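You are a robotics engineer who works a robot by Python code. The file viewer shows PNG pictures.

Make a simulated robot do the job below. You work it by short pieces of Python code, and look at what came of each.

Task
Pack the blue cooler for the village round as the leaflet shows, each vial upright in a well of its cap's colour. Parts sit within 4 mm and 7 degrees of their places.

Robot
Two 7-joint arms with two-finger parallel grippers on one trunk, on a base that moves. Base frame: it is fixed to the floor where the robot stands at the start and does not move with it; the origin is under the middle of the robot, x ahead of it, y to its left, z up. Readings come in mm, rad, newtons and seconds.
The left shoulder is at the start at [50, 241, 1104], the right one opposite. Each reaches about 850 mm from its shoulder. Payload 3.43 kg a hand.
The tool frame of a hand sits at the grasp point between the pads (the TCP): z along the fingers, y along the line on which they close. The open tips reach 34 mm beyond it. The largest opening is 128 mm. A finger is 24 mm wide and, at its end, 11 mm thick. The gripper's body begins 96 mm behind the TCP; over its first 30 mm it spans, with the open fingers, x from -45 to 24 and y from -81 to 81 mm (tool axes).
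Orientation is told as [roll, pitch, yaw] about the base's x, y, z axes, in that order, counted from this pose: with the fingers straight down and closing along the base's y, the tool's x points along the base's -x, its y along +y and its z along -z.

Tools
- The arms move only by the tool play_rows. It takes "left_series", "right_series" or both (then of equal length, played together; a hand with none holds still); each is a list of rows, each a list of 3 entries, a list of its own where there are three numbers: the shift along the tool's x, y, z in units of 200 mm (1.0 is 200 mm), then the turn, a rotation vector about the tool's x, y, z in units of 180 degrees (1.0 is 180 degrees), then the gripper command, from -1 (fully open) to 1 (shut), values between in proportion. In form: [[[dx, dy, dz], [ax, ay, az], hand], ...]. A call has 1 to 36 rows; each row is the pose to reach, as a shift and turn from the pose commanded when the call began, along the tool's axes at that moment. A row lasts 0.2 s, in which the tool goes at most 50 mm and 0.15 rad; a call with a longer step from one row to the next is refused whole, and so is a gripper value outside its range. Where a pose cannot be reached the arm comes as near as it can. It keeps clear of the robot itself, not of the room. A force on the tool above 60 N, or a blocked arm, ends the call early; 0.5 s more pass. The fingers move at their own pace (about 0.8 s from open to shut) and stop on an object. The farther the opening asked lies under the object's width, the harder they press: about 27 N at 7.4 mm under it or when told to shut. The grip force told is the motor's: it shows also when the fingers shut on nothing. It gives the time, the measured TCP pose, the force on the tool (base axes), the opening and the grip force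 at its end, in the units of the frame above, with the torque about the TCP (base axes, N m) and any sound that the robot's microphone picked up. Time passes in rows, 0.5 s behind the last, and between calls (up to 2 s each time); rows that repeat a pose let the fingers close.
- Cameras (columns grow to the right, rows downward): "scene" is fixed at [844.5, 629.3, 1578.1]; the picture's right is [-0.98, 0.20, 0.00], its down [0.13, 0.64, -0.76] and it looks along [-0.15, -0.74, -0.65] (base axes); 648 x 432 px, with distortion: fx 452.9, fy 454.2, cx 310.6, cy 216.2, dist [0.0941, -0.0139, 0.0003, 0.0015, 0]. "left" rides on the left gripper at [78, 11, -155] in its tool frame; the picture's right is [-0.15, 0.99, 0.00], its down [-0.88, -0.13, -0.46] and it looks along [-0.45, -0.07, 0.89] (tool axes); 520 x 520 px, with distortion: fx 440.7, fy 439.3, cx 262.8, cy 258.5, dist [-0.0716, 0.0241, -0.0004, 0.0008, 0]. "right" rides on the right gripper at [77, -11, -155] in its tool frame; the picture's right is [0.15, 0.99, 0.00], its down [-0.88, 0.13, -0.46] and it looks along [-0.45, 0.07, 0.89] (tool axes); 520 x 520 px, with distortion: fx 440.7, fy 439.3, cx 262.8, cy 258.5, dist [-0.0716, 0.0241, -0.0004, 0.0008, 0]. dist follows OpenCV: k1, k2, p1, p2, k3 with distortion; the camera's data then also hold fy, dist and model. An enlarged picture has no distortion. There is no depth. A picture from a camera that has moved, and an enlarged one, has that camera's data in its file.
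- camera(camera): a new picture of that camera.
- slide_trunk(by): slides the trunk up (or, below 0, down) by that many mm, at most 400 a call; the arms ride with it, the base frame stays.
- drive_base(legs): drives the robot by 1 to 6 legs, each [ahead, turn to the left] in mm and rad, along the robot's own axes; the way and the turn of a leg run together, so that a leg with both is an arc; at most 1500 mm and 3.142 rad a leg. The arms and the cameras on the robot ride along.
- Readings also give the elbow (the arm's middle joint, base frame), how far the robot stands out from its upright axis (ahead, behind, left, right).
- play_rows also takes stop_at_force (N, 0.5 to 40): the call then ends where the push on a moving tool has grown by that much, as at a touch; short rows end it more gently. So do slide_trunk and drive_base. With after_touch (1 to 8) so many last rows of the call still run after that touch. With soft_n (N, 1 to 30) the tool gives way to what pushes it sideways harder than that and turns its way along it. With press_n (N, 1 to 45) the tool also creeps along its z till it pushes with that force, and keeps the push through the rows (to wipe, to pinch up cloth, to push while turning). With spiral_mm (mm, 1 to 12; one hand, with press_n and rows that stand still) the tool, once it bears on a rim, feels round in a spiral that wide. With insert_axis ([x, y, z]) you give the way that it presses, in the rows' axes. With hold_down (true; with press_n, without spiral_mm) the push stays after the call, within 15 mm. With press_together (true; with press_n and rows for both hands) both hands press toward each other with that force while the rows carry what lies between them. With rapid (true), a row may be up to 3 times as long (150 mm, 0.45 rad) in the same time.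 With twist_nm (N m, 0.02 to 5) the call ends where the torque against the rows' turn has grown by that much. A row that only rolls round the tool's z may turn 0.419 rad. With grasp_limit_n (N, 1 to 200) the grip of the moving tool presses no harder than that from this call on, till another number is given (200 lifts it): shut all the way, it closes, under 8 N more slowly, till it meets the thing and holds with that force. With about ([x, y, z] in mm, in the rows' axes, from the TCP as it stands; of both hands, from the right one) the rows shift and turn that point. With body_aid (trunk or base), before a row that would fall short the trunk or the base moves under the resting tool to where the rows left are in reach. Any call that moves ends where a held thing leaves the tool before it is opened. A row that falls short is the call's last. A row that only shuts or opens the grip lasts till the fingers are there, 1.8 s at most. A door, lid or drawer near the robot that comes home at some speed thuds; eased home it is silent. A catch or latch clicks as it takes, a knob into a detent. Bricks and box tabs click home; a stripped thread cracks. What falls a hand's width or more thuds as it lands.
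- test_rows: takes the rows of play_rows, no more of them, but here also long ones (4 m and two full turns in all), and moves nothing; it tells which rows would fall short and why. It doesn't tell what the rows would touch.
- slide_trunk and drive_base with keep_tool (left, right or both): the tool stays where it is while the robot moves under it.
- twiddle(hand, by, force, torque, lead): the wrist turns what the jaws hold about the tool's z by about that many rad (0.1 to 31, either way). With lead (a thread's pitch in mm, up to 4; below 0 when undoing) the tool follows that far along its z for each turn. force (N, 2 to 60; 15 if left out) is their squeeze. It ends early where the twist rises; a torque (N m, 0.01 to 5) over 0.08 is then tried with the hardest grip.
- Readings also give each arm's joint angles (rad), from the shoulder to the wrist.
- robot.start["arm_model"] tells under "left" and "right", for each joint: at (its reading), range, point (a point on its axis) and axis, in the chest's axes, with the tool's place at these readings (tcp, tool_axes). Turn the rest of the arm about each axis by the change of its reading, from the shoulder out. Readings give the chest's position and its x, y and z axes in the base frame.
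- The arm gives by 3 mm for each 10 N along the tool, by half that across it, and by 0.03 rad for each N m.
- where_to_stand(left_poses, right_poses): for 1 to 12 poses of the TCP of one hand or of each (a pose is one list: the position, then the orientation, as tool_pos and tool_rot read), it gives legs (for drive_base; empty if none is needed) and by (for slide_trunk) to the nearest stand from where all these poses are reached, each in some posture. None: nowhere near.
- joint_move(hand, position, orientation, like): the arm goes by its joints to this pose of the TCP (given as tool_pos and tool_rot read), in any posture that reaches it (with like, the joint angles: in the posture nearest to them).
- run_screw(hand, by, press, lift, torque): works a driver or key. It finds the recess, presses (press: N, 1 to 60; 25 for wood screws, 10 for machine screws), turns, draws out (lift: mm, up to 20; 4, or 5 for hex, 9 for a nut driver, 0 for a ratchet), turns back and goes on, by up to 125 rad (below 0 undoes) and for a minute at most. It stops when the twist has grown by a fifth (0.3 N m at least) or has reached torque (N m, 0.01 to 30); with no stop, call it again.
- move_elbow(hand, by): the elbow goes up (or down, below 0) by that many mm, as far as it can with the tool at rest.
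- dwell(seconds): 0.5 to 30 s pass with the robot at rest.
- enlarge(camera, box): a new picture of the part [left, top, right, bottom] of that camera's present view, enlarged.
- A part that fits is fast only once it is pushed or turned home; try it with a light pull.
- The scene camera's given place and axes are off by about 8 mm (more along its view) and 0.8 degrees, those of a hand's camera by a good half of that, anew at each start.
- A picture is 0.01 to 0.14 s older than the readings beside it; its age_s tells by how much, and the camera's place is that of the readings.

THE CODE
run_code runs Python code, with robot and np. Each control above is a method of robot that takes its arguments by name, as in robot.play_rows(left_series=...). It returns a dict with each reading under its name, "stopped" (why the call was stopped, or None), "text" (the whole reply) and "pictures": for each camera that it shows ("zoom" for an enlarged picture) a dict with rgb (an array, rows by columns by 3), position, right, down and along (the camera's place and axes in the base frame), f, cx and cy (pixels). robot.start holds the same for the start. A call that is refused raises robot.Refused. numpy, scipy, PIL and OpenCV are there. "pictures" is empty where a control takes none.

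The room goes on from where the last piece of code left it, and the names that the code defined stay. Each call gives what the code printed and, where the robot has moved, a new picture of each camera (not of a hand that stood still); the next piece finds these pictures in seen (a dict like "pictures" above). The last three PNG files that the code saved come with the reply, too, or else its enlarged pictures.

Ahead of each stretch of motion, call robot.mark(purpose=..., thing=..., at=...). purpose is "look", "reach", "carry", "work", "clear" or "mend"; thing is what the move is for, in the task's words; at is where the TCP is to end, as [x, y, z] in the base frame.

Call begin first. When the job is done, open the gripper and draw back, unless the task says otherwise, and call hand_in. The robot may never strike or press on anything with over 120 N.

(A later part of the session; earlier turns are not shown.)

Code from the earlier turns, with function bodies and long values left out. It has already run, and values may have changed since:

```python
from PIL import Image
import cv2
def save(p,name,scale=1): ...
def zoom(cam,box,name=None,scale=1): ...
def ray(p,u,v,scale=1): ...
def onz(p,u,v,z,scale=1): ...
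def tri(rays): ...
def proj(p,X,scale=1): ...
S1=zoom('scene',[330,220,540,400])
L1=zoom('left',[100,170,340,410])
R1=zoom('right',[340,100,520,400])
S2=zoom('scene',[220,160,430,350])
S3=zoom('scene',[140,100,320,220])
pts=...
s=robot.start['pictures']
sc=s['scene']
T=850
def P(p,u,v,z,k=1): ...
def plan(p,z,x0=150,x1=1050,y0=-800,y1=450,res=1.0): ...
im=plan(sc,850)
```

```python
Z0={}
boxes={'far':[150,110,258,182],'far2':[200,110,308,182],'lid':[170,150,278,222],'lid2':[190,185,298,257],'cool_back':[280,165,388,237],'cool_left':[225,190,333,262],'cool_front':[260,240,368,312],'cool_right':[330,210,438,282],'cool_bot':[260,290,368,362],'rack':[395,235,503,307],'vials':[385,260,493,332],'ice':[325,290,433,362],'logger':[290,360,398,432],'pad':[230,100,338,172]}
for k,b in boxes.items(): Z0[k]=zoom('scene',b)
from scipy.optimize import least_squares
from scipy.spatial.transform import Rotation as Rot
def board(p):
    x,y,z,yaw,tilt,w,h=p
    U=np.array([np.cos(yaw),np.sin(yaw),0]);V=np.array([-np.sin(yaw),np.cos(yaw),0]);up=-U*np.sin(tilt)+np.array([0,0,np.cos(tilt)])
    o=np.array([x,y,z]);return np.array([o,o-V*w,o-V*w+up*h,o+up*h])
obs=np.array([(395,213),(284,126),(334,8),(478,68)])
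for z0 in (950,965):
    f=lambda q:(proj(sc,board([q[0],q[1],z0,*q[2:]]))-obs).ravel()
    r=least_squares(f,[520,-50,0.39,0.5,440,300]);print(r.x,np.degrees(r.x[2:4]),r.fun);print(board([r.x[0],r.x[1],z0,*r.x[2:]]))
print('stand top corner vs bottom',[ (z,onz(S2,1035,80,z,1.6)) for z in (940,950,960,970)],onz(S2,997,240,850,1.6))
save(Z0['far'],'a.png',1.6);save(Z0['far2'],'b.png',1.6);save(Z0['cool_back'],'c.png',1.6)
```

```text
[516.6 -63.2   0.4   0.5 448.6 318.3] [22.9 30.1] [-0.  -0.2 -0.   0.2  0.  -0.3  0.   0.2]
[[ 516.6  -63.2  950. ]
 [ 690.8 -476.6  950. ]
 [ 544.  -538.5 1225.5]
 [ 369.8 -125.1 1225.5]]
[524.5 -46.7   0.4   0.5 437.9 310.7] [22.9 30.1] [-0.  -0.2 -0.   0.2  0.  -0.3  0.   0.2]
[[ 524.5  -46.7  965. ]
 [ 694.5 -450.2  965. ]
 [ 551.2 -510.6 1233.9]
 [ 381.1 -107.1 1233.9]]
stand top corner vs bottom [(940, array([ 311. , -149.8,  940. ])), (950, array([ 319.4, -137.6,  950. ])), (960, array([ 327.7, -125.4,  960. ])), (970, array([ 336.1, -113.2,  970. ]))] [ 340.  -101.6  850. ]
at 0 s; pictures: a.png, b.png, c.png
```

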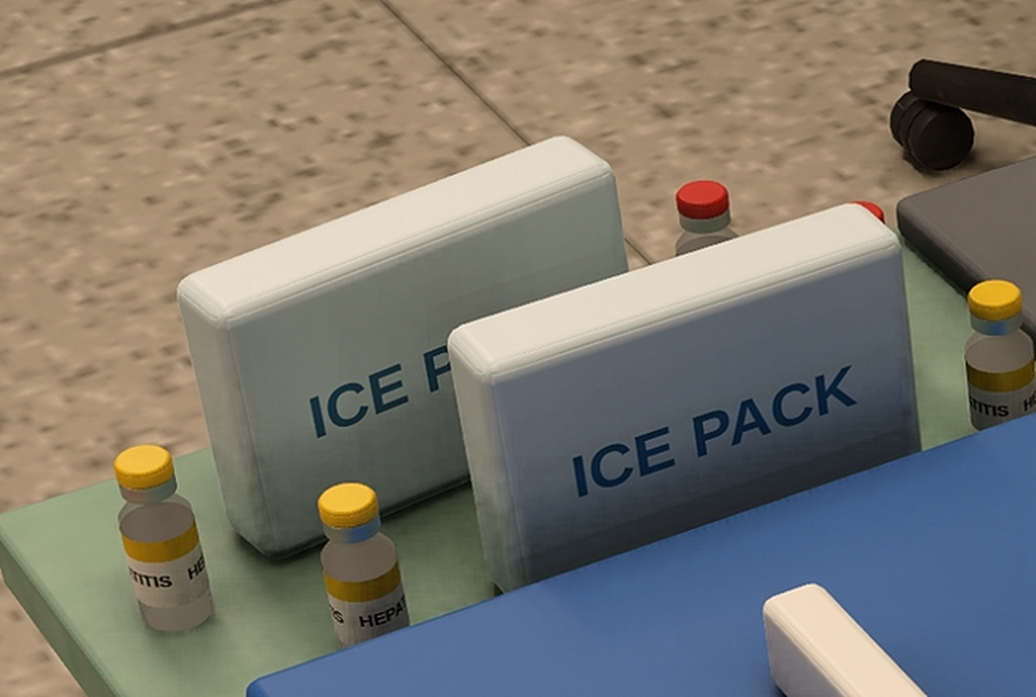

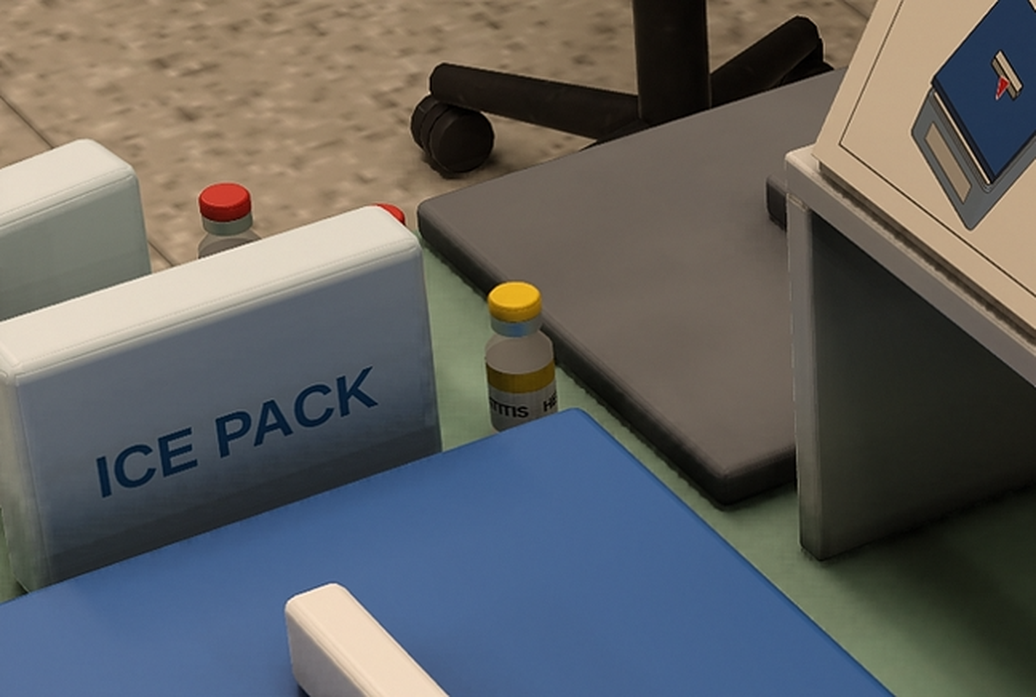

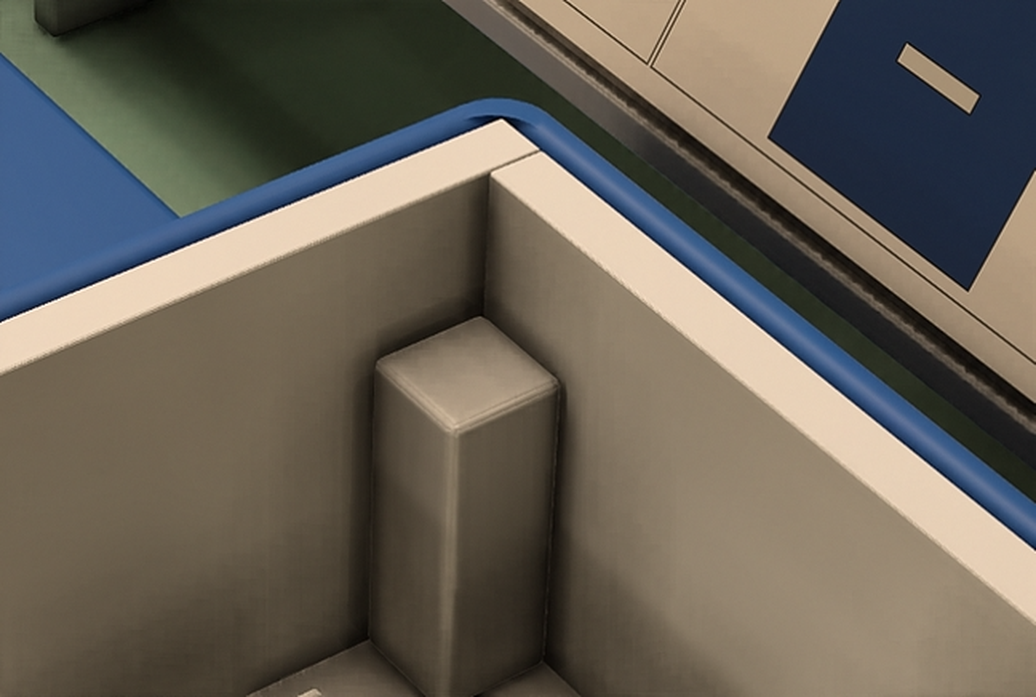

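```python
Z0['in1']=zoom('scene',[270,190,378,262],'a.png',1.6)
Z0['in2']=zoom('scene',[250,205,358,277],'b.png',1.6)
z=zoom('scene',[340,35,400,85],'c.png',1.6)
```

```text
at 0 s; pictures: a.png, b.png, c.png
```

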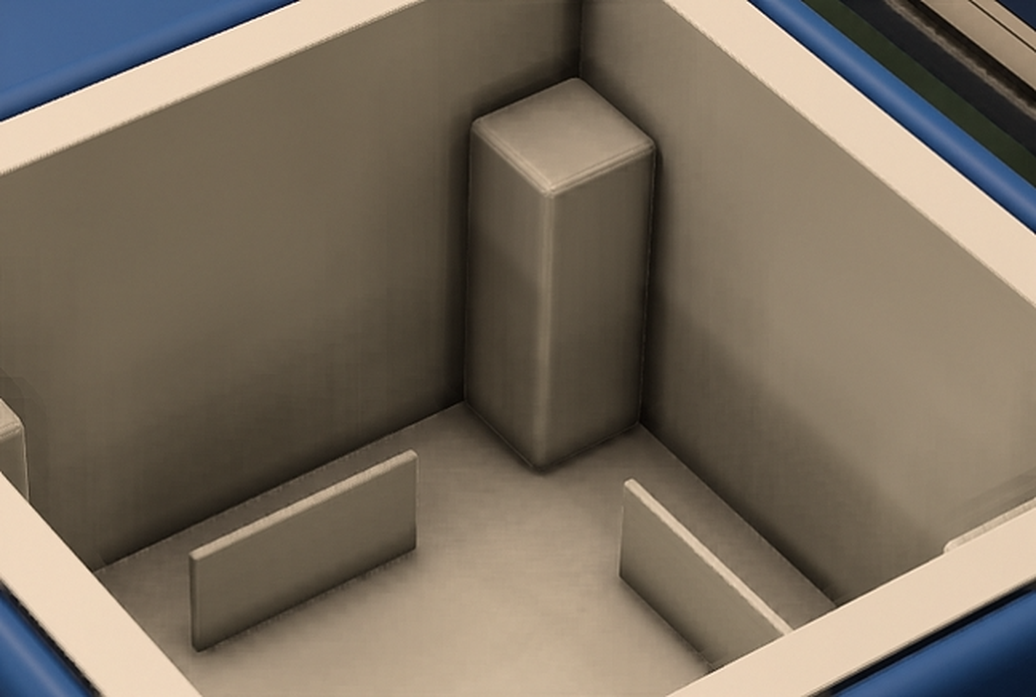

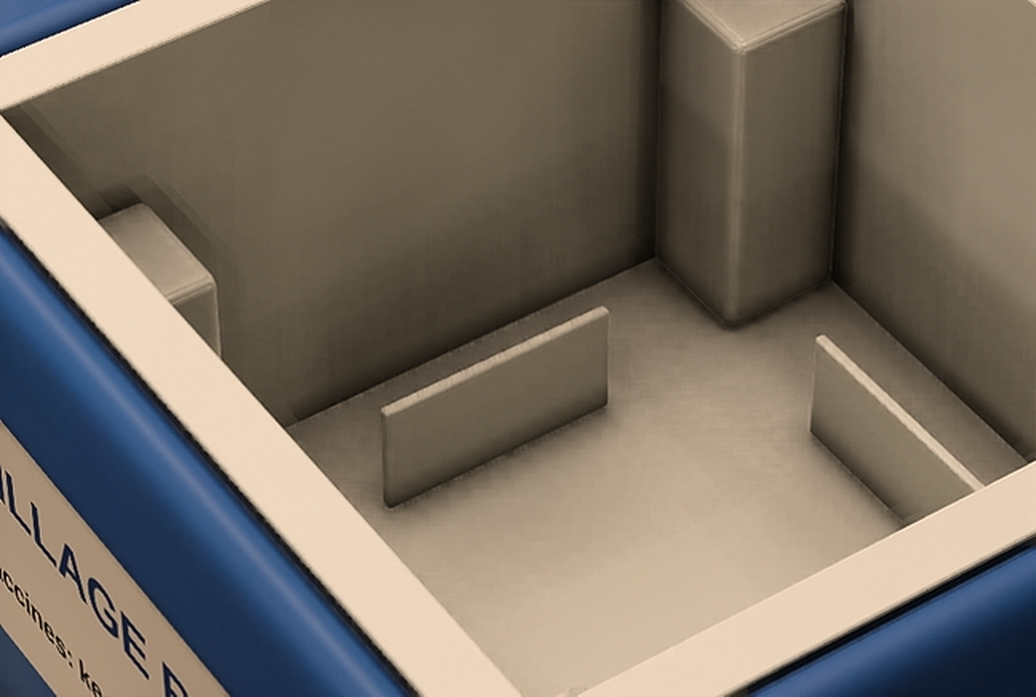

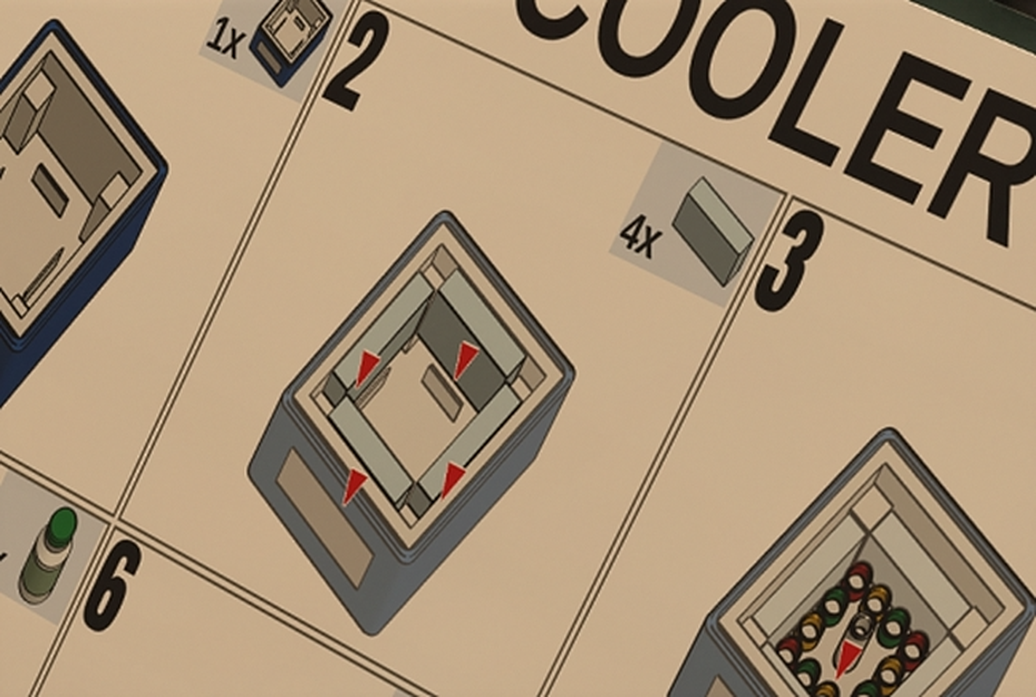

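```python
save(Z0['cool_left'],'a.png',1.6);save(Z0['cool_front'],'b.png',1.6);save(Z0['cool_right'],'c.png',1.6)
```

```text
at 0 s; pictures: a.png, b.png, c.png
```

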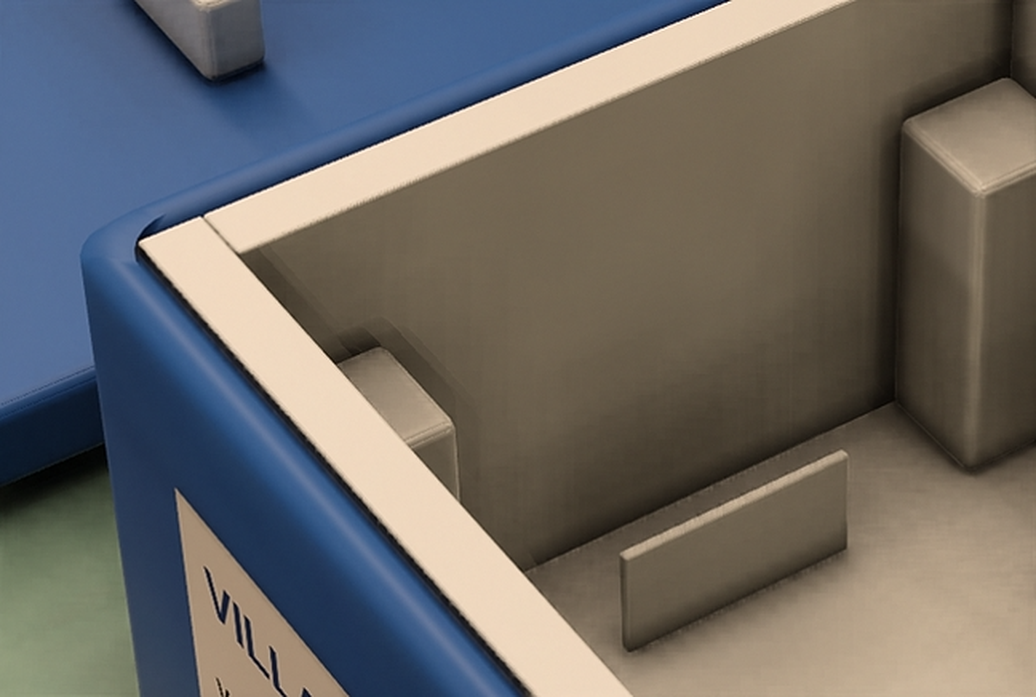

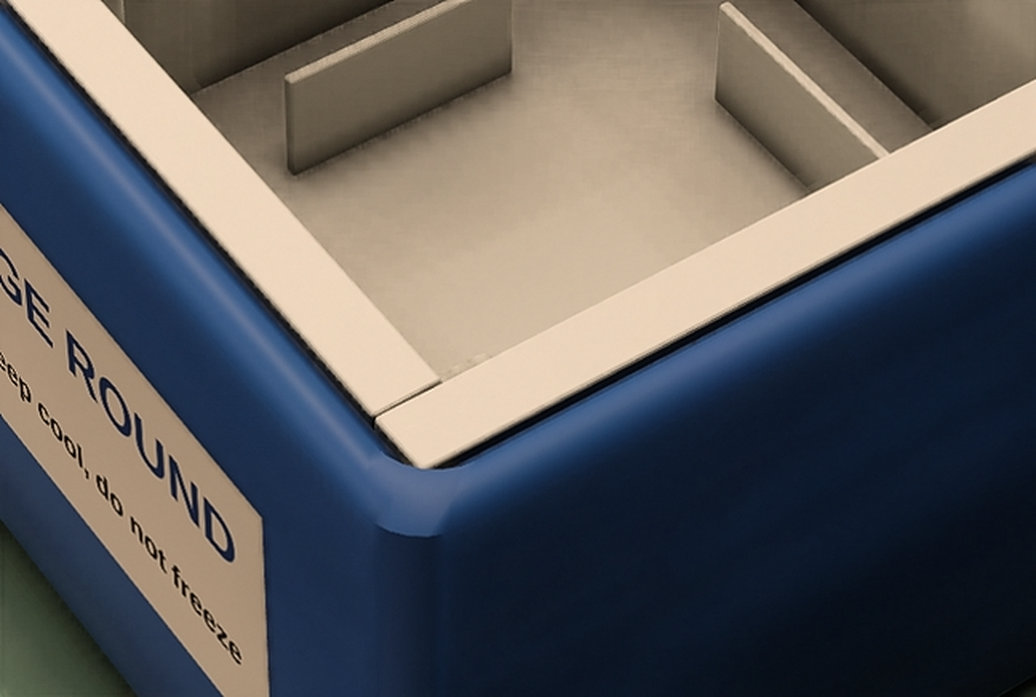

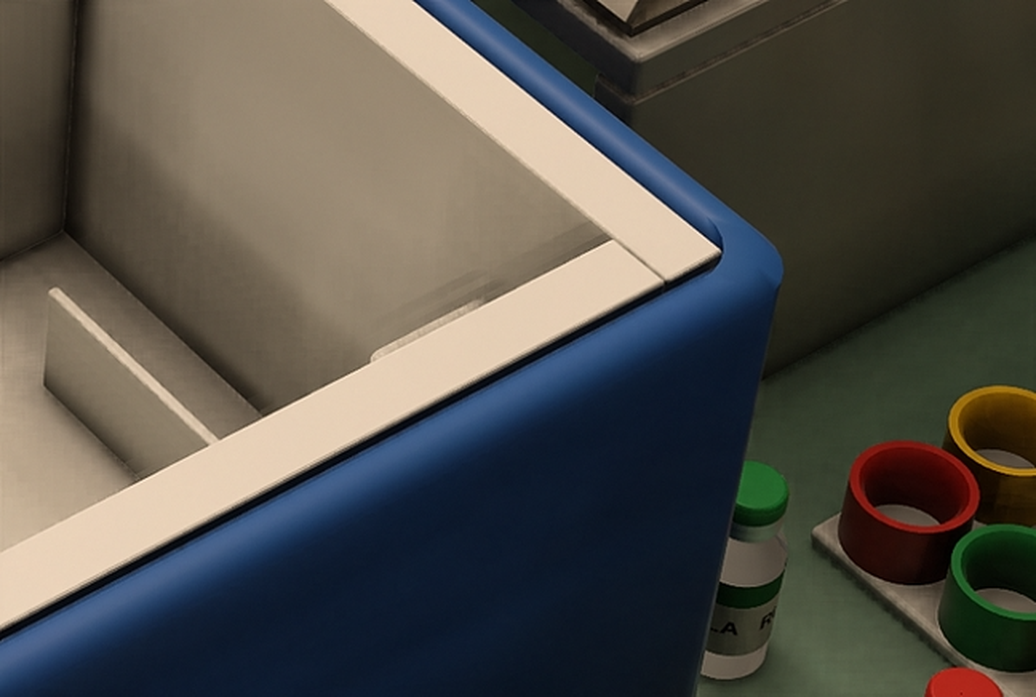

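```python
save(Z0['ice'],'a.png',1.6);save(Z0['rack'],'b.png',1.6);save(Z0['cool_bot'],'c.png',1.6)
```

```text
at 0 s; pictures: a.png, b.png, c.png
```

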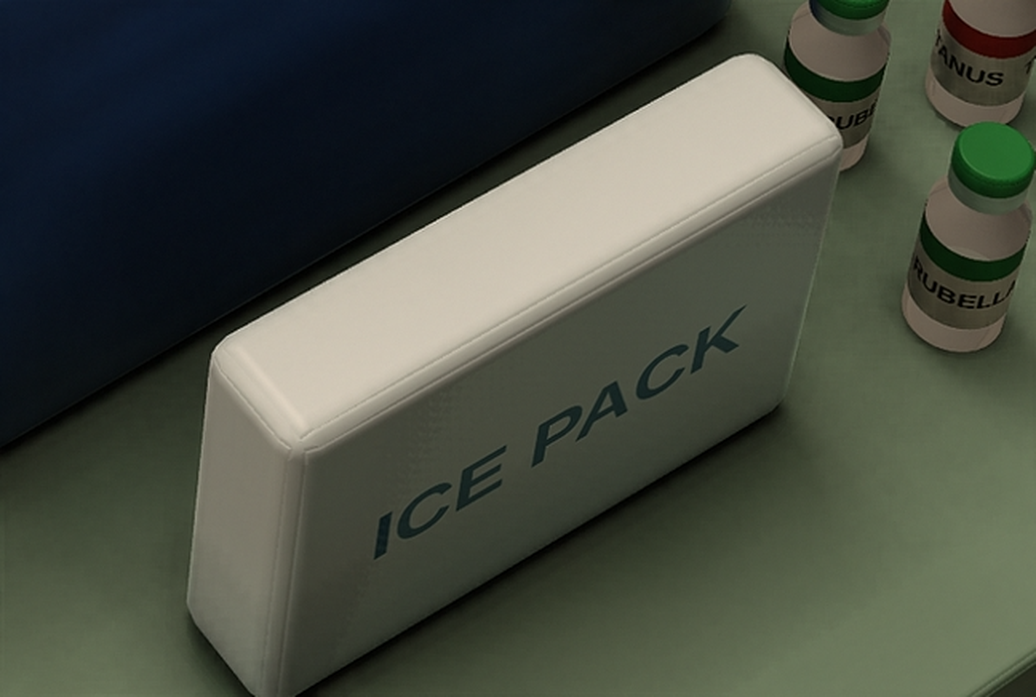

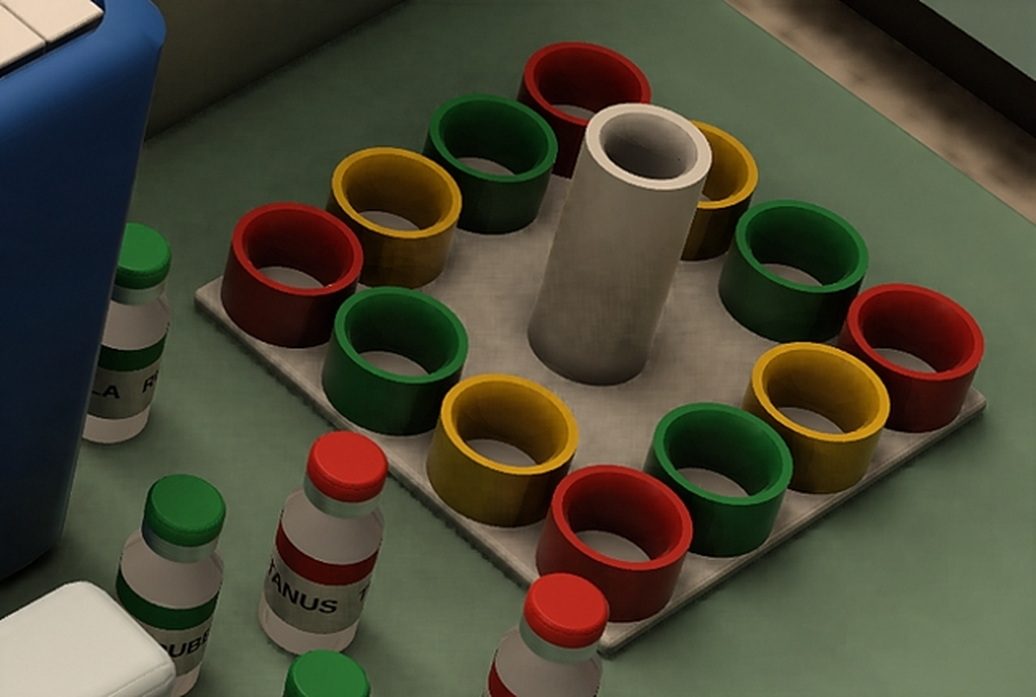

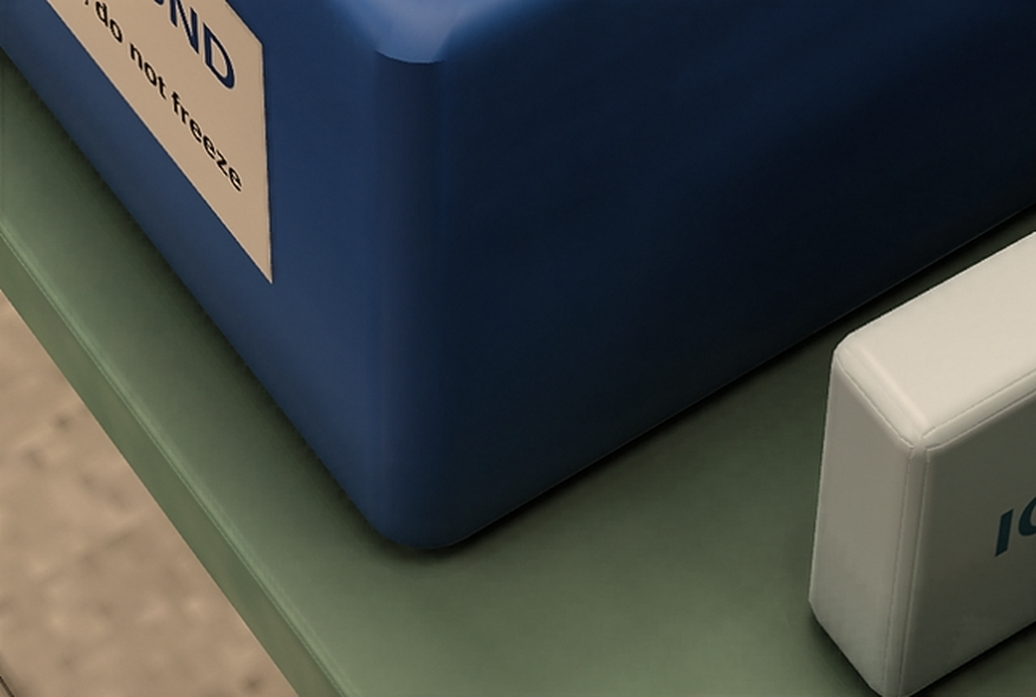

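```python
def cool_obs(q):
    cx,cy,yaw,zr,Wo,Wi,p,zp,zf,ri,rt,L,zrib=q
    c,s_=np.cos(yaw),np.sin(yaw)
    W=lambda a,b,z:np.array([cx+a*c-b*s_,cy+a*s_+b*c,z])
    return [('cool_back',502,118,W(-Wo,-Wo,zr)),('cool_back',491,172,W(-Wi,-Wi,zr)),
    ('cool_left',139,242,W(Wo,-Wo,zr)),('cool_left',240,253,W(Wi,-Wi,zr)),
    ('cool_front',424,468,W(Wo,Wo,zr)),('cool_front',442,381,W(Wi,Wi,zr)),
    ('cool_right',721,253,W(-Wo,Wo,zr)),('cool_right',613,238,W(-Wi,Wi,zr)),
    ('in1',578,76,W(-Wi,-Wi,zp)),('in1',470,121,W(-Wi+p,-Wi,zp)),('in1',657,145,W(-Wi,-Wi+p,zp)),('in1',551,192,W(-Wi+p,-Wi+p,zp)),
    ('in1',464,401,W(-Wi+p,-Wi,zf)),('in1',541,475,W(-Wi+p,-Wi+p,zf)),('in1',641,423,W(-Wi,-Wi+p,zf)),
    ('in2',142,202,W(Wi-p,-Wi,zp)),('in2',217,280,W(Wi-p,-Wi+p,zp)),
    ('in1',199,652,W(L,-ri,zf)),('in1',417,546,W(-L,-ri,zf)),('in1',196,560,W(L,-ri,zrib)),('in1',417,457,W(-L,-ri,zrib)),('in1',189,552,W(L,-ri-rt,zrib)),('in1',411,449,W(-L,-ri-rt,zrib)),
    ('in1',620,576,W(-ri,-L,zf)),('in1',624,484,W(-ri,-L,zrib)),('in1',632,479,W(-ri-rt,-L,zrib))]
def f(q):
    q=np.insert(q,3,1000.)
    return np.concatenate([proj(Z0[k],X,1.6)[0]-[u,v] for k,u,v,X in cool_obs(q)])
r=least_squares(f,[695,0,0.39,112,98,30,950,870,66,3,30,895]);qc=np.insert(r.x,3,1000.)
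print(dict(zip('cx,cy,yaw,zr,Wo,Wi,p,zp,zf,ri,rt,L,zrib'.split(','),np.round(qc,3))),np.degrees(qc[2]),np.abs(r.fun).max())
def ice(q):
    cx,cy,yaw,l,t,h=q;c,s_=np.cos(yaw),np.sin(yaw)
    W=lambda a,b,z:np.array([cx+a*c-b*s_,cy+a*s_+b*c,z])
    return [(210,347,W(l/2,-t/2,850+h)),(297,450,W(l/2,t/2,850+h)),(850,136,W(-l/2,t/2,850+h)),(752,48,W(-l/2,-t/2,850+h)),(184,616,W(l/2,-t/2,850)),(782,412,W(-l/2,t/2,850))]
r=least_squares(lambda q:np.concatenate([proj(Z0['ice'],X,1.6)[0]-[u,v] for u,v,X in ice(q)]),[620,170,0.39,124,26,80]);print(r.x,np.degrees(r.x[2]),r.fun)
print('cooler bottom pts',onz(Z0['cool_bot'],470,533,850,1.6),onz(Z0['cool_bot'],900,280,850,1.6),onz(Z0['cool_bot'],150,242,850,1.6))
c,s_=np.cos(qc[2]),np.sin(qc[2])
for uv in [(470,533),(900,280),(150,242)]:
    X=onz(Z0['cool_bot'],*uv,850,1.6)[:2]-qc[:2];print(X@[c,s_],X@[-s_,c])
```

```text
{'cx': np.float64(695.717), 'cy': np.float64(-2.72), 'yaw': np.float64(0.397), 'zr': np.float64(1000.0), 'Wo': np.float64(113.077), 'Wi': np.float64(98.256), 'p': np.float64(30.595), 'zp': np.float64(960.024), 'zf': np.float64(874.267), 'ri': np.float64(63.263), 'rt': np.float64(2.533), 'L': np.float64(29.784), 'zrib': np.float64(903.36)} 22.74610640832801 5.746454247519523
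[626.5 173.6   0.4 126.   25.7  84.7] 20.797068690352738 [-1.1 -1.2 -0.4  0.5 -3.4  2.   1.4 -2.   1.9  1.1  1.8 -0.5]
cooler bottom pts [749.3 153.5 850. ] [651.9 113.  850. ] [799.7  72.7 850. ]
109.84925474684317 123.38327982709518
4.302808011042005 123.65660033810059
125.09151084424947 29.34237358125372
at 0 s; pictures: none, as the robot has not moved
```

```python
FL=zoom('left',[340,160,520,380],'a.png',1.8)
FL2=zoom('left',[0,200,180,420],'b.png',1.8)
FS=zoom('scene',[560,70,648,240],'c.png',1.8)
```

```text
at 0 s; pictures: a.png, b.png, c.png
```

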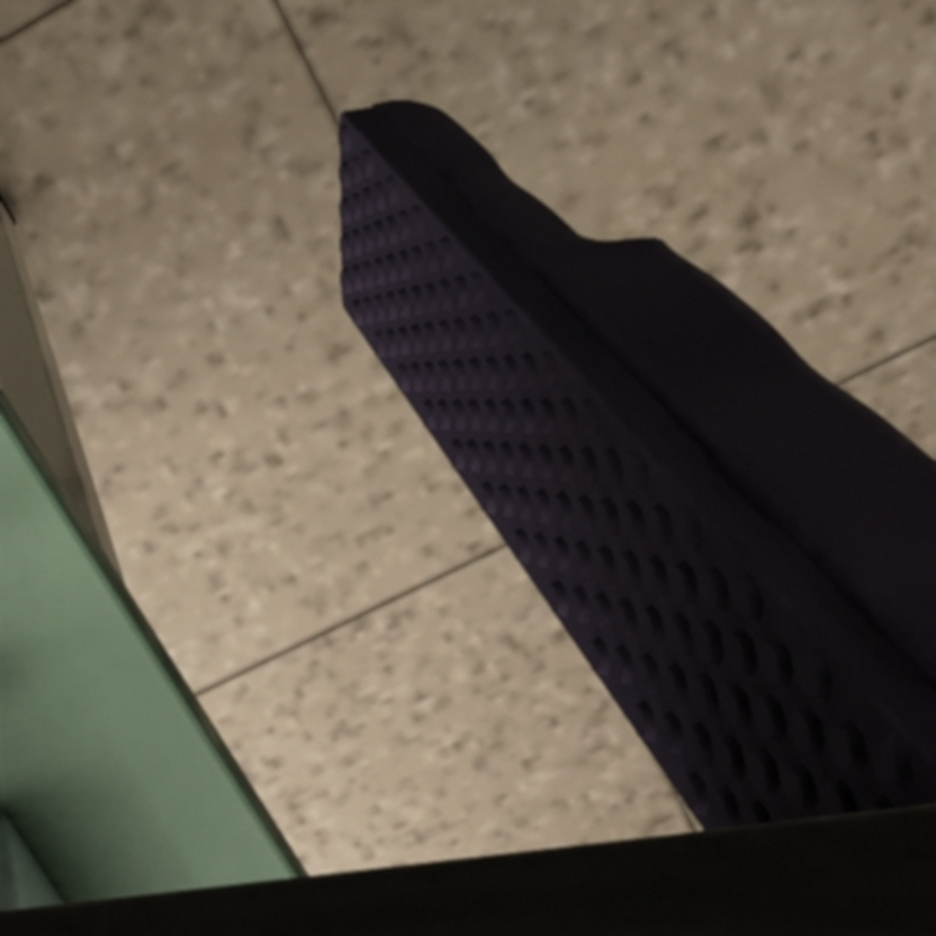

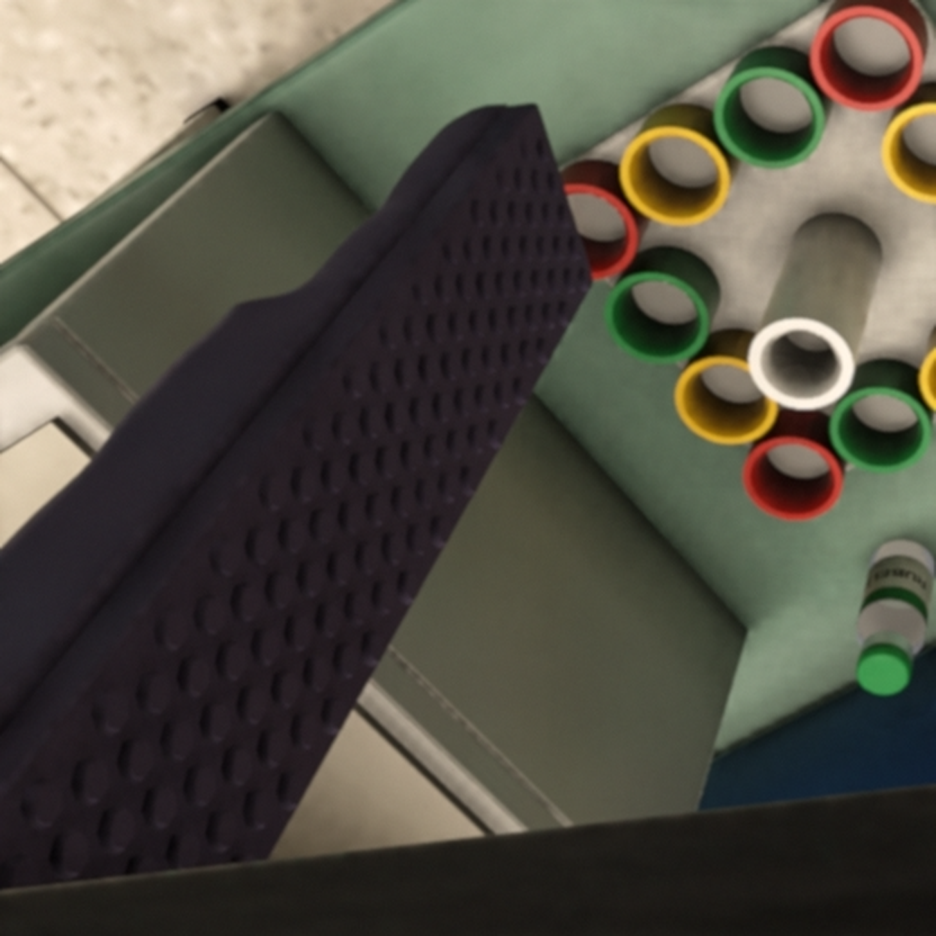

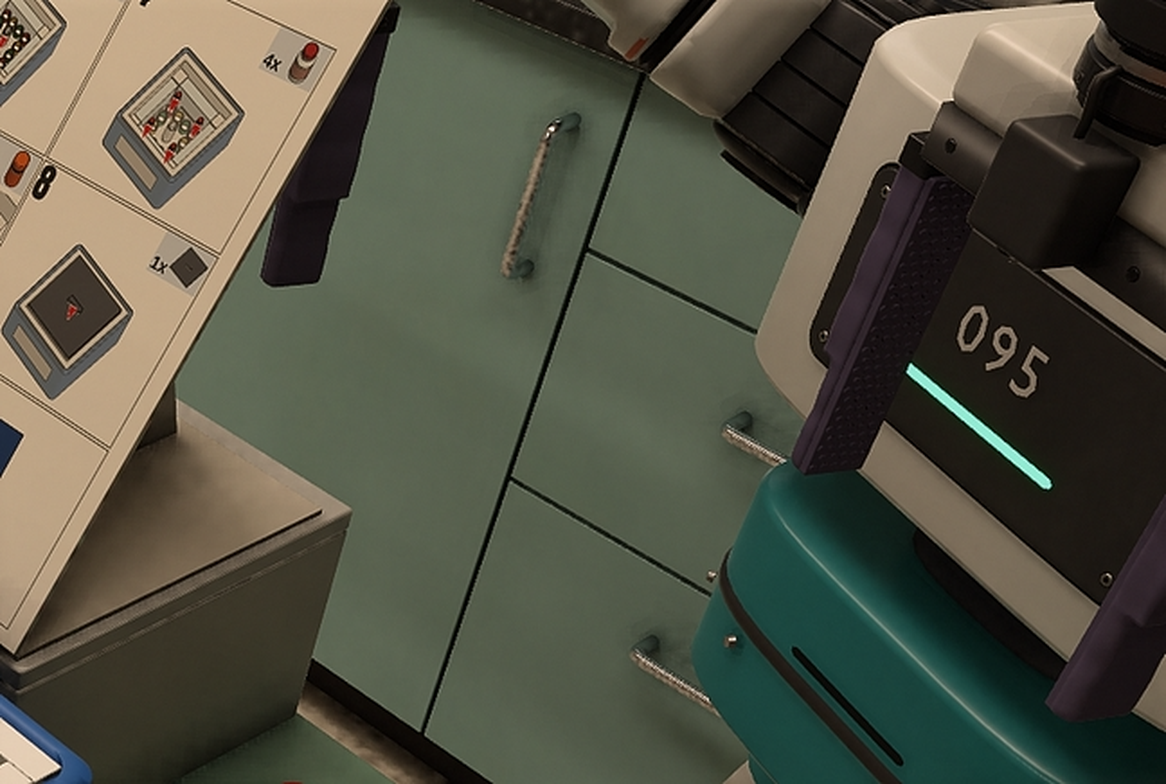

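```python
R0=np.diag([-1.,1,-1])
def rpy2R(rpy): return Rot.from_euler('xyz',rpy).as_matrix()@R0
def R2rpy(R): return Rot.from_matrix(R@R0).as_euler('xyz')
st=robot.start
pL=np.array(st['left_tool_pos']);RL=rpy2R(st['left_tool_rot'])
def toolray(p,u,v,k,pos,R):
    o,d=ray(p,u,v,k);return R.T@(o-pos),R.T@d
def onplane(od,ax,val):
    o,d=od;return o+d*(val-o[ax])/d[ax]
print('right finger in pic, pad corners on y=63.8')
for uv in [(343,113),(344,303),(520,310),(705,828),(800,650)]: print(uv,onplane(toolray(FL,*uv,1.8,pL,RL),1,63.8))
print('left finger pad corners on y=-63.8')
for uv in [(537,105),(593,282),(270,857),(250,450)]: print(uv,onplane(toolray(FL2,*uv,1.8,pL,RL),1,-63.8))
for x in (12,):
  for uv in [(343,113),(385,101),(440,110),(480,150),(510,182),(585,238),(655,238),(740,295),(835,385),(935,462)]: print(uv,onplane(toolray(FL,*uv,1.8,pL,RL),0,x))
  for uv in [(537,105),(480,107),(440,135),(380,210),(300,290),(240,303),(170,370),(95,460),(0,548)]: print(uv,onplane(toolray(FL2,*uv,1.8,pL,RL),0,x))
AM=st['arm_model']
def fk(hand,q,full=False):
    m=AM[hand];R=np.eye(3);t=np.zeros(3);pts=[];axs=[]
    for i in range(7):
        p=R@np.array(m['point'][i])+t;a=R@np.array(m['axis'][i]);a=a/np.linalg.norm(a)
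        pts.append(p);axs.append(a)
        Ri=Rot.from_rotvec(a*(q[i]-m['at'][i])).as_matrix()
        R=Ri@R;t=Ri@(t-p)+p
    P=R@np.array(m['tcp'])+t;RR=R@np.array(m['tool_axes']).T
    return (P,RR,np.array(pts),np.array(axs)) if full else (P,RR)
print(fk('left',st['left_joint angles']))
print(robot.where_to_stand(right_poses=[[695,-3,950,0,0,3.54],[410,34,920,0,0,3.54]]))
```

```text
right finger in pic, pad corners on y=63.8
(343, 113) [ 5.1 63.8 45.2]
(344, 303) [-18.9  63.8  45.5]
(520, 310) [  5.6  63.8 -11.5]
(705, 828) [-18.   63.8 -51.5]
(800, 650) [  4.1  63.8 -60.8]
left finger pad corners on y=-63.8
(537, 105) [ 12.  -63.8  25.4]
(593, 282) [ -9.8 -63.8  25.1]
(270, 857) [ -9.8 -63.8 -60.8]
(250, 450) [ 13.8 -63.8 -44.2]
(343, 113) [12.  58.7 26. ]
(385, 101) [12.  63.6 27.9]
(440, 110) [12.  67.7 23. ]
(480, 150) [12.  67.5 10.6]
(510, 182) [12.  67.3  1.7]
(585, 238) [ 12.   68.6 -12.5]
(655, 238) [ 12.   73.6 -14.4]
(740, 295) [ 12.   74.8 -26.7]
(835, 385) [ 12.   74.2 -42.2]
(935, 462) [ 12.   74.8 -53.5]
(537, 105) [ 12.  -63.8  25.2]
(480, 107) [ 12.  -70.7  27.1]
(440, 135) [ 12.  -72.8  20.2]
(380, 210) [ 12.  -72.4   2. ]
(300, 290) [ 12.  -73.6 -13.8]
(240, 303) [ 12.  -78.7 -14.9]
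(170, 370) [ 12.  -79.6 -26.1]
(95, 460) [ 12.  -78.9 -39.6]
(0, 548) [ 12.  -80.2 -50.5]
(array([273.6, 135.2,  54. ]), array([[-1., -0., -0.],
       [-0.,  1., -0.],
       [ 0., -0., -1.]]))
{'stopped': None, 'text': 'legs: [[0.0, 1.03], [437.3, 0.0], [0.0, -1.03]]\nby: -100.0', 'legs': [[0.0, 1.03], [437.3, 0.0], [0.0, -1.03]], 'by': -100.0, 'pictures': {}}
at 0 s; pictures: scene
```

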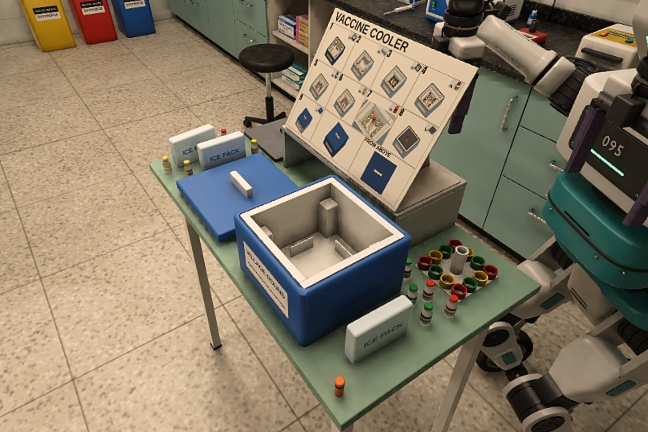

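```python
AL=np.radians(22.75);Uv=np.array([np.cos(AL),np.sin(AL),0]);Vv=np.array([-np.sin(AL),np.cos(AL),0]);Zv=np.array([0,0,1.])
def W(u,v,z): return Uv*u+Vv*v+Zv*z
def TB(X): X=np.array(X,float);return np.stack([X@Uv,X@Vv,X@Zv],-1)
def Rz(a): return Rot.from_euler('z',a).as_matrix()
def Rt(yawdeg): return Rz(AL+np.pi+np.radians(yawdeg))@R0   # fingers down; yaw from facing the table
def ik(hand,P,R,q0,iters=80):
    lo,hi=np.array(AM[hand]['range']).T;q=np.clip(np.array(q0,float),lo,hi)
    def f(q):
        p,r=fk(hand,q);return np.concatenate([(p-P),300*Rot.from_matrix(r@R.T).as_rotvec(),0.05*(q-q0)])
    def J(q):
        p,r,pts,ax=fk(hand,q,True);return np.vstack([np.cross(ax,p-pts).T,300*ax.T,0.05*np.eye(7)])
    r=least_squares(f,np.clip(q,lo+.03,hi-.03),J,bounds=(lo+0.02,hi-0.02),max_nfev=iters)
    return r.x,np.linalg.norm(r.fun[:6])
def reach(hand,uvz,yaw,u0,v0,zc,q0=None):
    Rc=Rz(AL+np.pi);pc=W(u0,v0,zc)
    q0=np.array(AM[hand]['at']) if q0 is None else q0
    return ik(hand,Rc.T@(W(*uvz)-pc),Rc.T@Rt(yaw),q0)
items={'cooler':[695.7,-2.7,0],'rack':[410,34,0],'iceN':[626,174,0],'logger':[719,256,0],'r1':[472,136,0],'g3':[512,22,0],'iceF1':[942,-524,0],'iceF2':[865,-476,0],'lid':[829,-320,0],'pad':[687,-570,0],'y':[1016,-452,0],'y3':[776,-492,0],'r3':[856,-568,0]}
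for k,v in items.items(): print(k,TB(v))
np.set_printoptions(precision=2,suppress=True)
for zc in (1150,1228):
  for u0,v0 in [(1010,-400)]:
    print('--',zc,u0,v0)
    for hand,uvz,yaw in [('right',(641,-272,1100),0),('right',(641,-272,1100),90),('right',(641,-272,1100),-90),('right',(720,-272,1110),90),('right',(641,-272,950),0),('right',(391,-127,930),0),('right',(391,-127,1100),0),('right',(762,-42,920),0),
      ('left',(641,-272,1100),0),('left',(641,-272,1100),90),('left',(641,-272,1100),-90),('left',(641,-190,960),0),('left',(560,-272,960),-90),('left',(720,-272,1110),-90),('left',(413,-791,900),0),('left',(413,-791,1050),0),('left',(765,-810,930),0),('left',(765,-810,1100),0)]:
        q,e=reach(hand,uvz,yaw,u0,v0,zc);print(hand,uvz,yaw,round(e,1),q)
```

```text
cooler [ 640.5 -271.5    0. ]
rack [ 391.3 -127.2    0. ]
iceN [644.6 -81.6   0. ]
logger [762.1 -42.    0. ]
r1 [487.9 -57.1   0. ]
g3 [ 480.7 -177.7    0. ]
iceF1 [ 666.1 -847.5    0. ]
iceF2 [ 613.6 -773.5    0. ]
lid [ 640.8 -615.7    0. ]
pad [ 413.1 -791.3    0. ]
y [ 762.2 -809.7    0. ]
y3 [ 525.4 -753.8    0. ]
r3 [ 569.8 -854.8    0. ]
-- 1150 1010 -400
right (641, -272, 1100) 0 0.0 [ 2.01  0.63 -1.47  1.91 -1.1   1.78 -1.8 ]
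right (641, -272, 1100) 90 54.8 [ 1.73  0.53 -1.1   2.05 -1.22  1.99 -2.98]
right (641, -272, 1100) -90 0.0 [ 2.22  0.63 -1.71  1.9  -1.    1.63 -0.31]
right (720, -272, 1110) 90 3.8 [ 1.78  0.58 -1.04  2.14 -1.04  1.99 -2.98]
right (641, -272, 950) 0 0.0 [ 1.73  0.68 -1.62  2.09 -1.44  1.55 -1.73]
right (391, -127, 930) 0 0.0 [ 1.65  0.48 -1.7   0.87 -1.46  1.55 -2.76]
right (391, -127, 1100) 0 0.0 [ 1.92  0.31 -1.69  0.53 -1.4   1.85 -2.92]
right (762, -42, 920) 0 1.9 [ 1.5   1.74 -1.47  2.49 -1.54  1.58 -2.39]
left (641, -272, 1100) 0 0.0 [ 2.04 -0.19 -1.49  1.22 -1.13  1.71 -1.68]
left (641, -272, 1100) 90 0.0 [ 2.15 -0.19 -1.64  1.22 -0.97  1.6  -0.17]
left (641, -272, 1100) -90 36.3 [ 1.72 -0.22 -1.12  1.4  -1.52  1.99 -2.98]
left (641, -190, 960) 0 15.2 [ 1.71 -0.38 -1.57  1.12 -1.43  1.55 -1.64]
left (560, -272, 960) -90 77.6 [ 1.7  -0.11 -1.58  1.46 -1.57  1.53 -2.98]
left (720, -272, 1110) -90 0.0 [ 1.87 -0.23 -1.2   1.46 -1.3   1.89 -2.93]
left (413, -791, 900) 0 0.0 [ 1.55  0.71 -1.59  0.89 -1.56  1.54 -2.95]
left (413, -791, 1050) 0 5.1 [ 1.8   0.65 -1.53  0.8  -1.57  1.82 -2.98]
left (765, -810, 930) 0 0.0 [ 1.74  1.88 -1.64  2.4  -1.54  1.67 -2.61]
left (765, -810, 1100) 0 52.1 [ 2.95  1.44 -2.36  2.16 -1.1   1.99 -2.39]
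-- 1228 1010 -400
right (641, -272, 1100) 0 0.0 [ 1.87  0.67 -1.54  2.03 -1.26  1.66 -1.76]
right (641, -272, 1100) 90 50.6 [ 1.51  0.53 -1.11  2.15 -1.42  1.99 -2.98]
right (641, -272, 1100) -90 0.0 [ 2.03  0.66 -1.72  2.03 -1.19  1.54 -0.23]
right (720, -272, 1110) 90 0.0 [ 1.53  0.61 -1.06  2.28 -1.26  1.96 -2.98]
right (641, -272, 950) 0 0.0 [ 1.57  0.67 -1.71  2.09 -1.64  1.45 -1.72]
right (391, -127, 930) 0 0.0 [ 1.52  0.47 -1.71  0.84 -1.5   1.42 -2.77]
right (391, -127, 1100) 0 0.0 [ 1.8   0.43 -1.67  0.77 -1.43  1.71 -2.8 ]
right (762, -42, 920) 0 0.0 [ 1.62  1.71 -1.95  2.46 -1.83  1.38 -2.36]
left (641, -272, 1100) 0 0.0 [ 1.88 -0.16 -1.55  1.36 -1.27  1.6  -1.61]
left (641, -272, 1100) 90 0.0 [ 2.   -0.17 -1.68  1.36 -1.12  1.49 -0.08]
left (641, -272, 1100) -90 30.4 [ 1.63 -0.17 -1.29  1.49 -1.57  1.84 -2.98]
left (641, -190, 960) 0 15.1 [ 1.47 -0.38 -1.57  1.13 -1.67  1.53 -1.63]
left (560, -272, 960) -90 72.4 [ 1.69 -0.14 -1.81  1.46 -1.57  1.3  -2.98]
left (720, -272, 1110) -90 0.0 [ 1.68 -0.21 -1.28  1.59 -1.46  1.83 -2.88]
left (413, -791, 900) 0 0.0 [ 1.42  0.67 -1.61  0.83 -1.57  1.39 -2.98]
left (413, -791, 1050) 0 0.0 [ 1.69  0.69 -1.6   0.87 -1.53  1.66 -2.96]
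left (765, -810, 930) 0 0.0 [ 1.52  1.85 -1.79  2.38 -1.75  1.38 -2.6 ]
left (765, -810, 1100) 0 0.0 [ 1.95  1.78 -1.46  2.32 -1.28  1.97 -2.54]
at 0 s; pictures: none, as the robot has not moved
```

```python
def brief(r):
    print('stopped:',r['stopped'])
    for k in r:
        if k in('text','pictures','stopped','arm_model','chest axes') : continue
        print(' ',k,r[k])
robot.mark(purpose='reach',thing='ice pack',at=W(645,-82,950).tolist())
r=robot.drive_base(legs=[[-150,0]]);print(r['stopped'],r['robot x, y, heading'])
r=robot.slide_trunk(by=120);print(r['stopped'],r['chest position'])
r=robot.drive_base(legs=[[0,1.48],[250,0]]);print(r['text'])
```

```text
None [-146.2, -1.6, 0.002]
None [-146.5, -0.6, 1223.5]
time: 9.4
left_tool_pos: [-228.9, 538.5, 1277.3]
left_tool_rot: [-0.002, 0.001, 1.472]
left_contact_force: [0.8, 0.2, -0.3]
left_moment: [-0.02, -0.01, 0.01]
left_grip_width: 127.6
left_grasp_force: 0.1
left_joint angles: [2.138, 0.599, -1.154, 1.922, -0.799, 2.011, -1.529]
left_elbow: [-492.0, 559.8, 1375.6]
right_tool_pos: [121.3, 620.0, 1253.0]
right_tool_rot: [0.002, 0.001, 1.469]
right_contact_force: [-1.6, 0.0, 0.7]
right_moment: [0.0, -0.02, 0.02]
right_grip_width: 128.2
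right_grasp_force: 0.0
right_joint angles: [2.122, 0.742, -1.419, 1.698, -1.056, 2.011, -2.035]
right_elbow: [339.8, 464.3, 1353.7]
trunk travel left (down, up): [-394.0, 7.0]
robot x, y, heading: [-123.3, 251.6, 1.467]
stands out: [437.0, 280.0, 468.0, 502.0]
chest position: [-122.1, 253.4, 1222.0]
chest axes: [[0.0997, 0.995, -0.0005], [-0.995, 0.0997, 0.0], [0.0001, 0.0005, 1.0]]
at 9 s; pictures: scene, right, left
```

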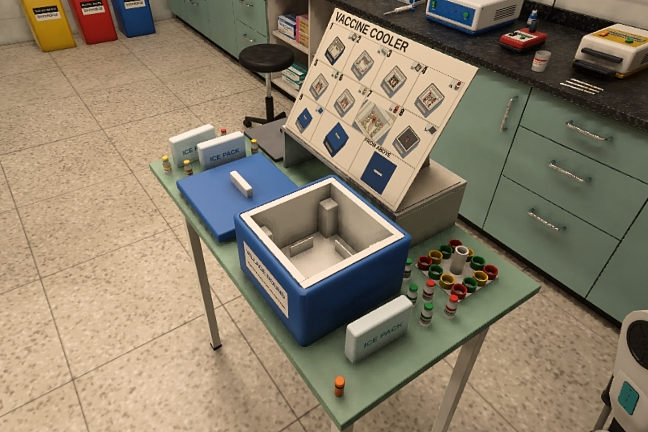

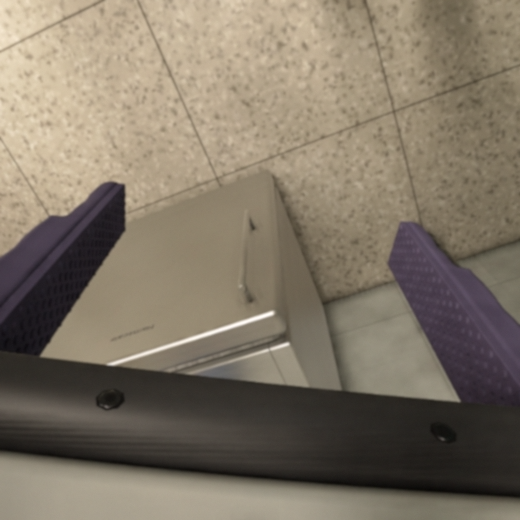

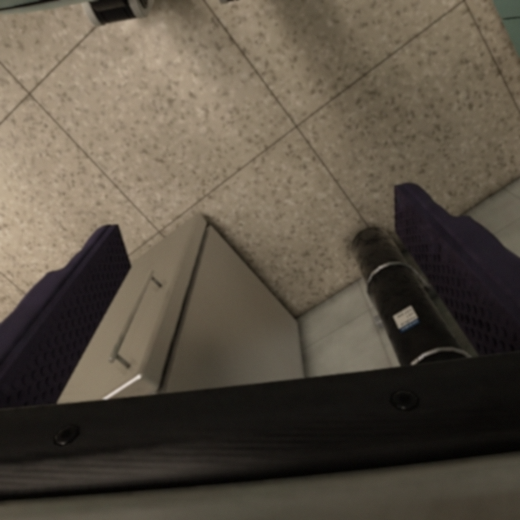

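```python
np.set_printoptions(precision=1,suppress=True)
R_,L_=seen['right'],seen['left']
print('fridge bottom front corner',TB(onz(R_,267,170,0)),TB(onz(L_,203,212,0)),TB(tri([ray(R_,267,170),ray(L_,203,212)])[0]))
print('fridge top front corner',TB(tri([ray(R_,276,312),ray(L_,141,377)])[0]))
print('fridge front bottom edge',TB(onz(R_,128,222,0)),TB(onz(L_,130,260,0)))
print('wall',TB(onz(R_,326,303,0)),TB(onz(L_,298,317,0)),TB(onz(L_,519,178,0)))
print('cyl',TB(onz(L_,370,240,0)))
X=tri([ray(R_,276,312),ray(L_,141,377)])[0]
print('top edge',TB(onz(R_,108,364,X[2])),'low',TB(onz(R_,42,355,0)))
print('handle',TB(tri([ray(R_,242,287),ray(L_,112,356)])[0]))
print('robot',TB(r['chest position']))
Z0['scene1']=seen['scene']
z=zoom('scene',[480,0,648,112],'a.png',1.6)
z=zoom('scene',[270,110,378,182],'b.png',1.6)
```

```text
fridge bottom front corner [447.  824.8   0. ] [448.9 835.1   0. ] [448.1 830.4  -1.6]
fridge top front corner [435.8 813.3 851.9]
fridge front bottom edge [961.2 830.6   0. ] [787.2 816.8   0. ]
wall [ 412.2 1385.7    0. ] [ 436.2 1394.1    0. ] [-491.1 1380.     0. ]
cyl [  39.5 1275.     0. ]
top edge [727.4 812.6 851.9] low [1584.  1232.7    0. ]
handle [475.8 769.  816.4]
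robot [ -14.6  280.9 1222. ]
at 9 s; pictures: a.png, b.png
```

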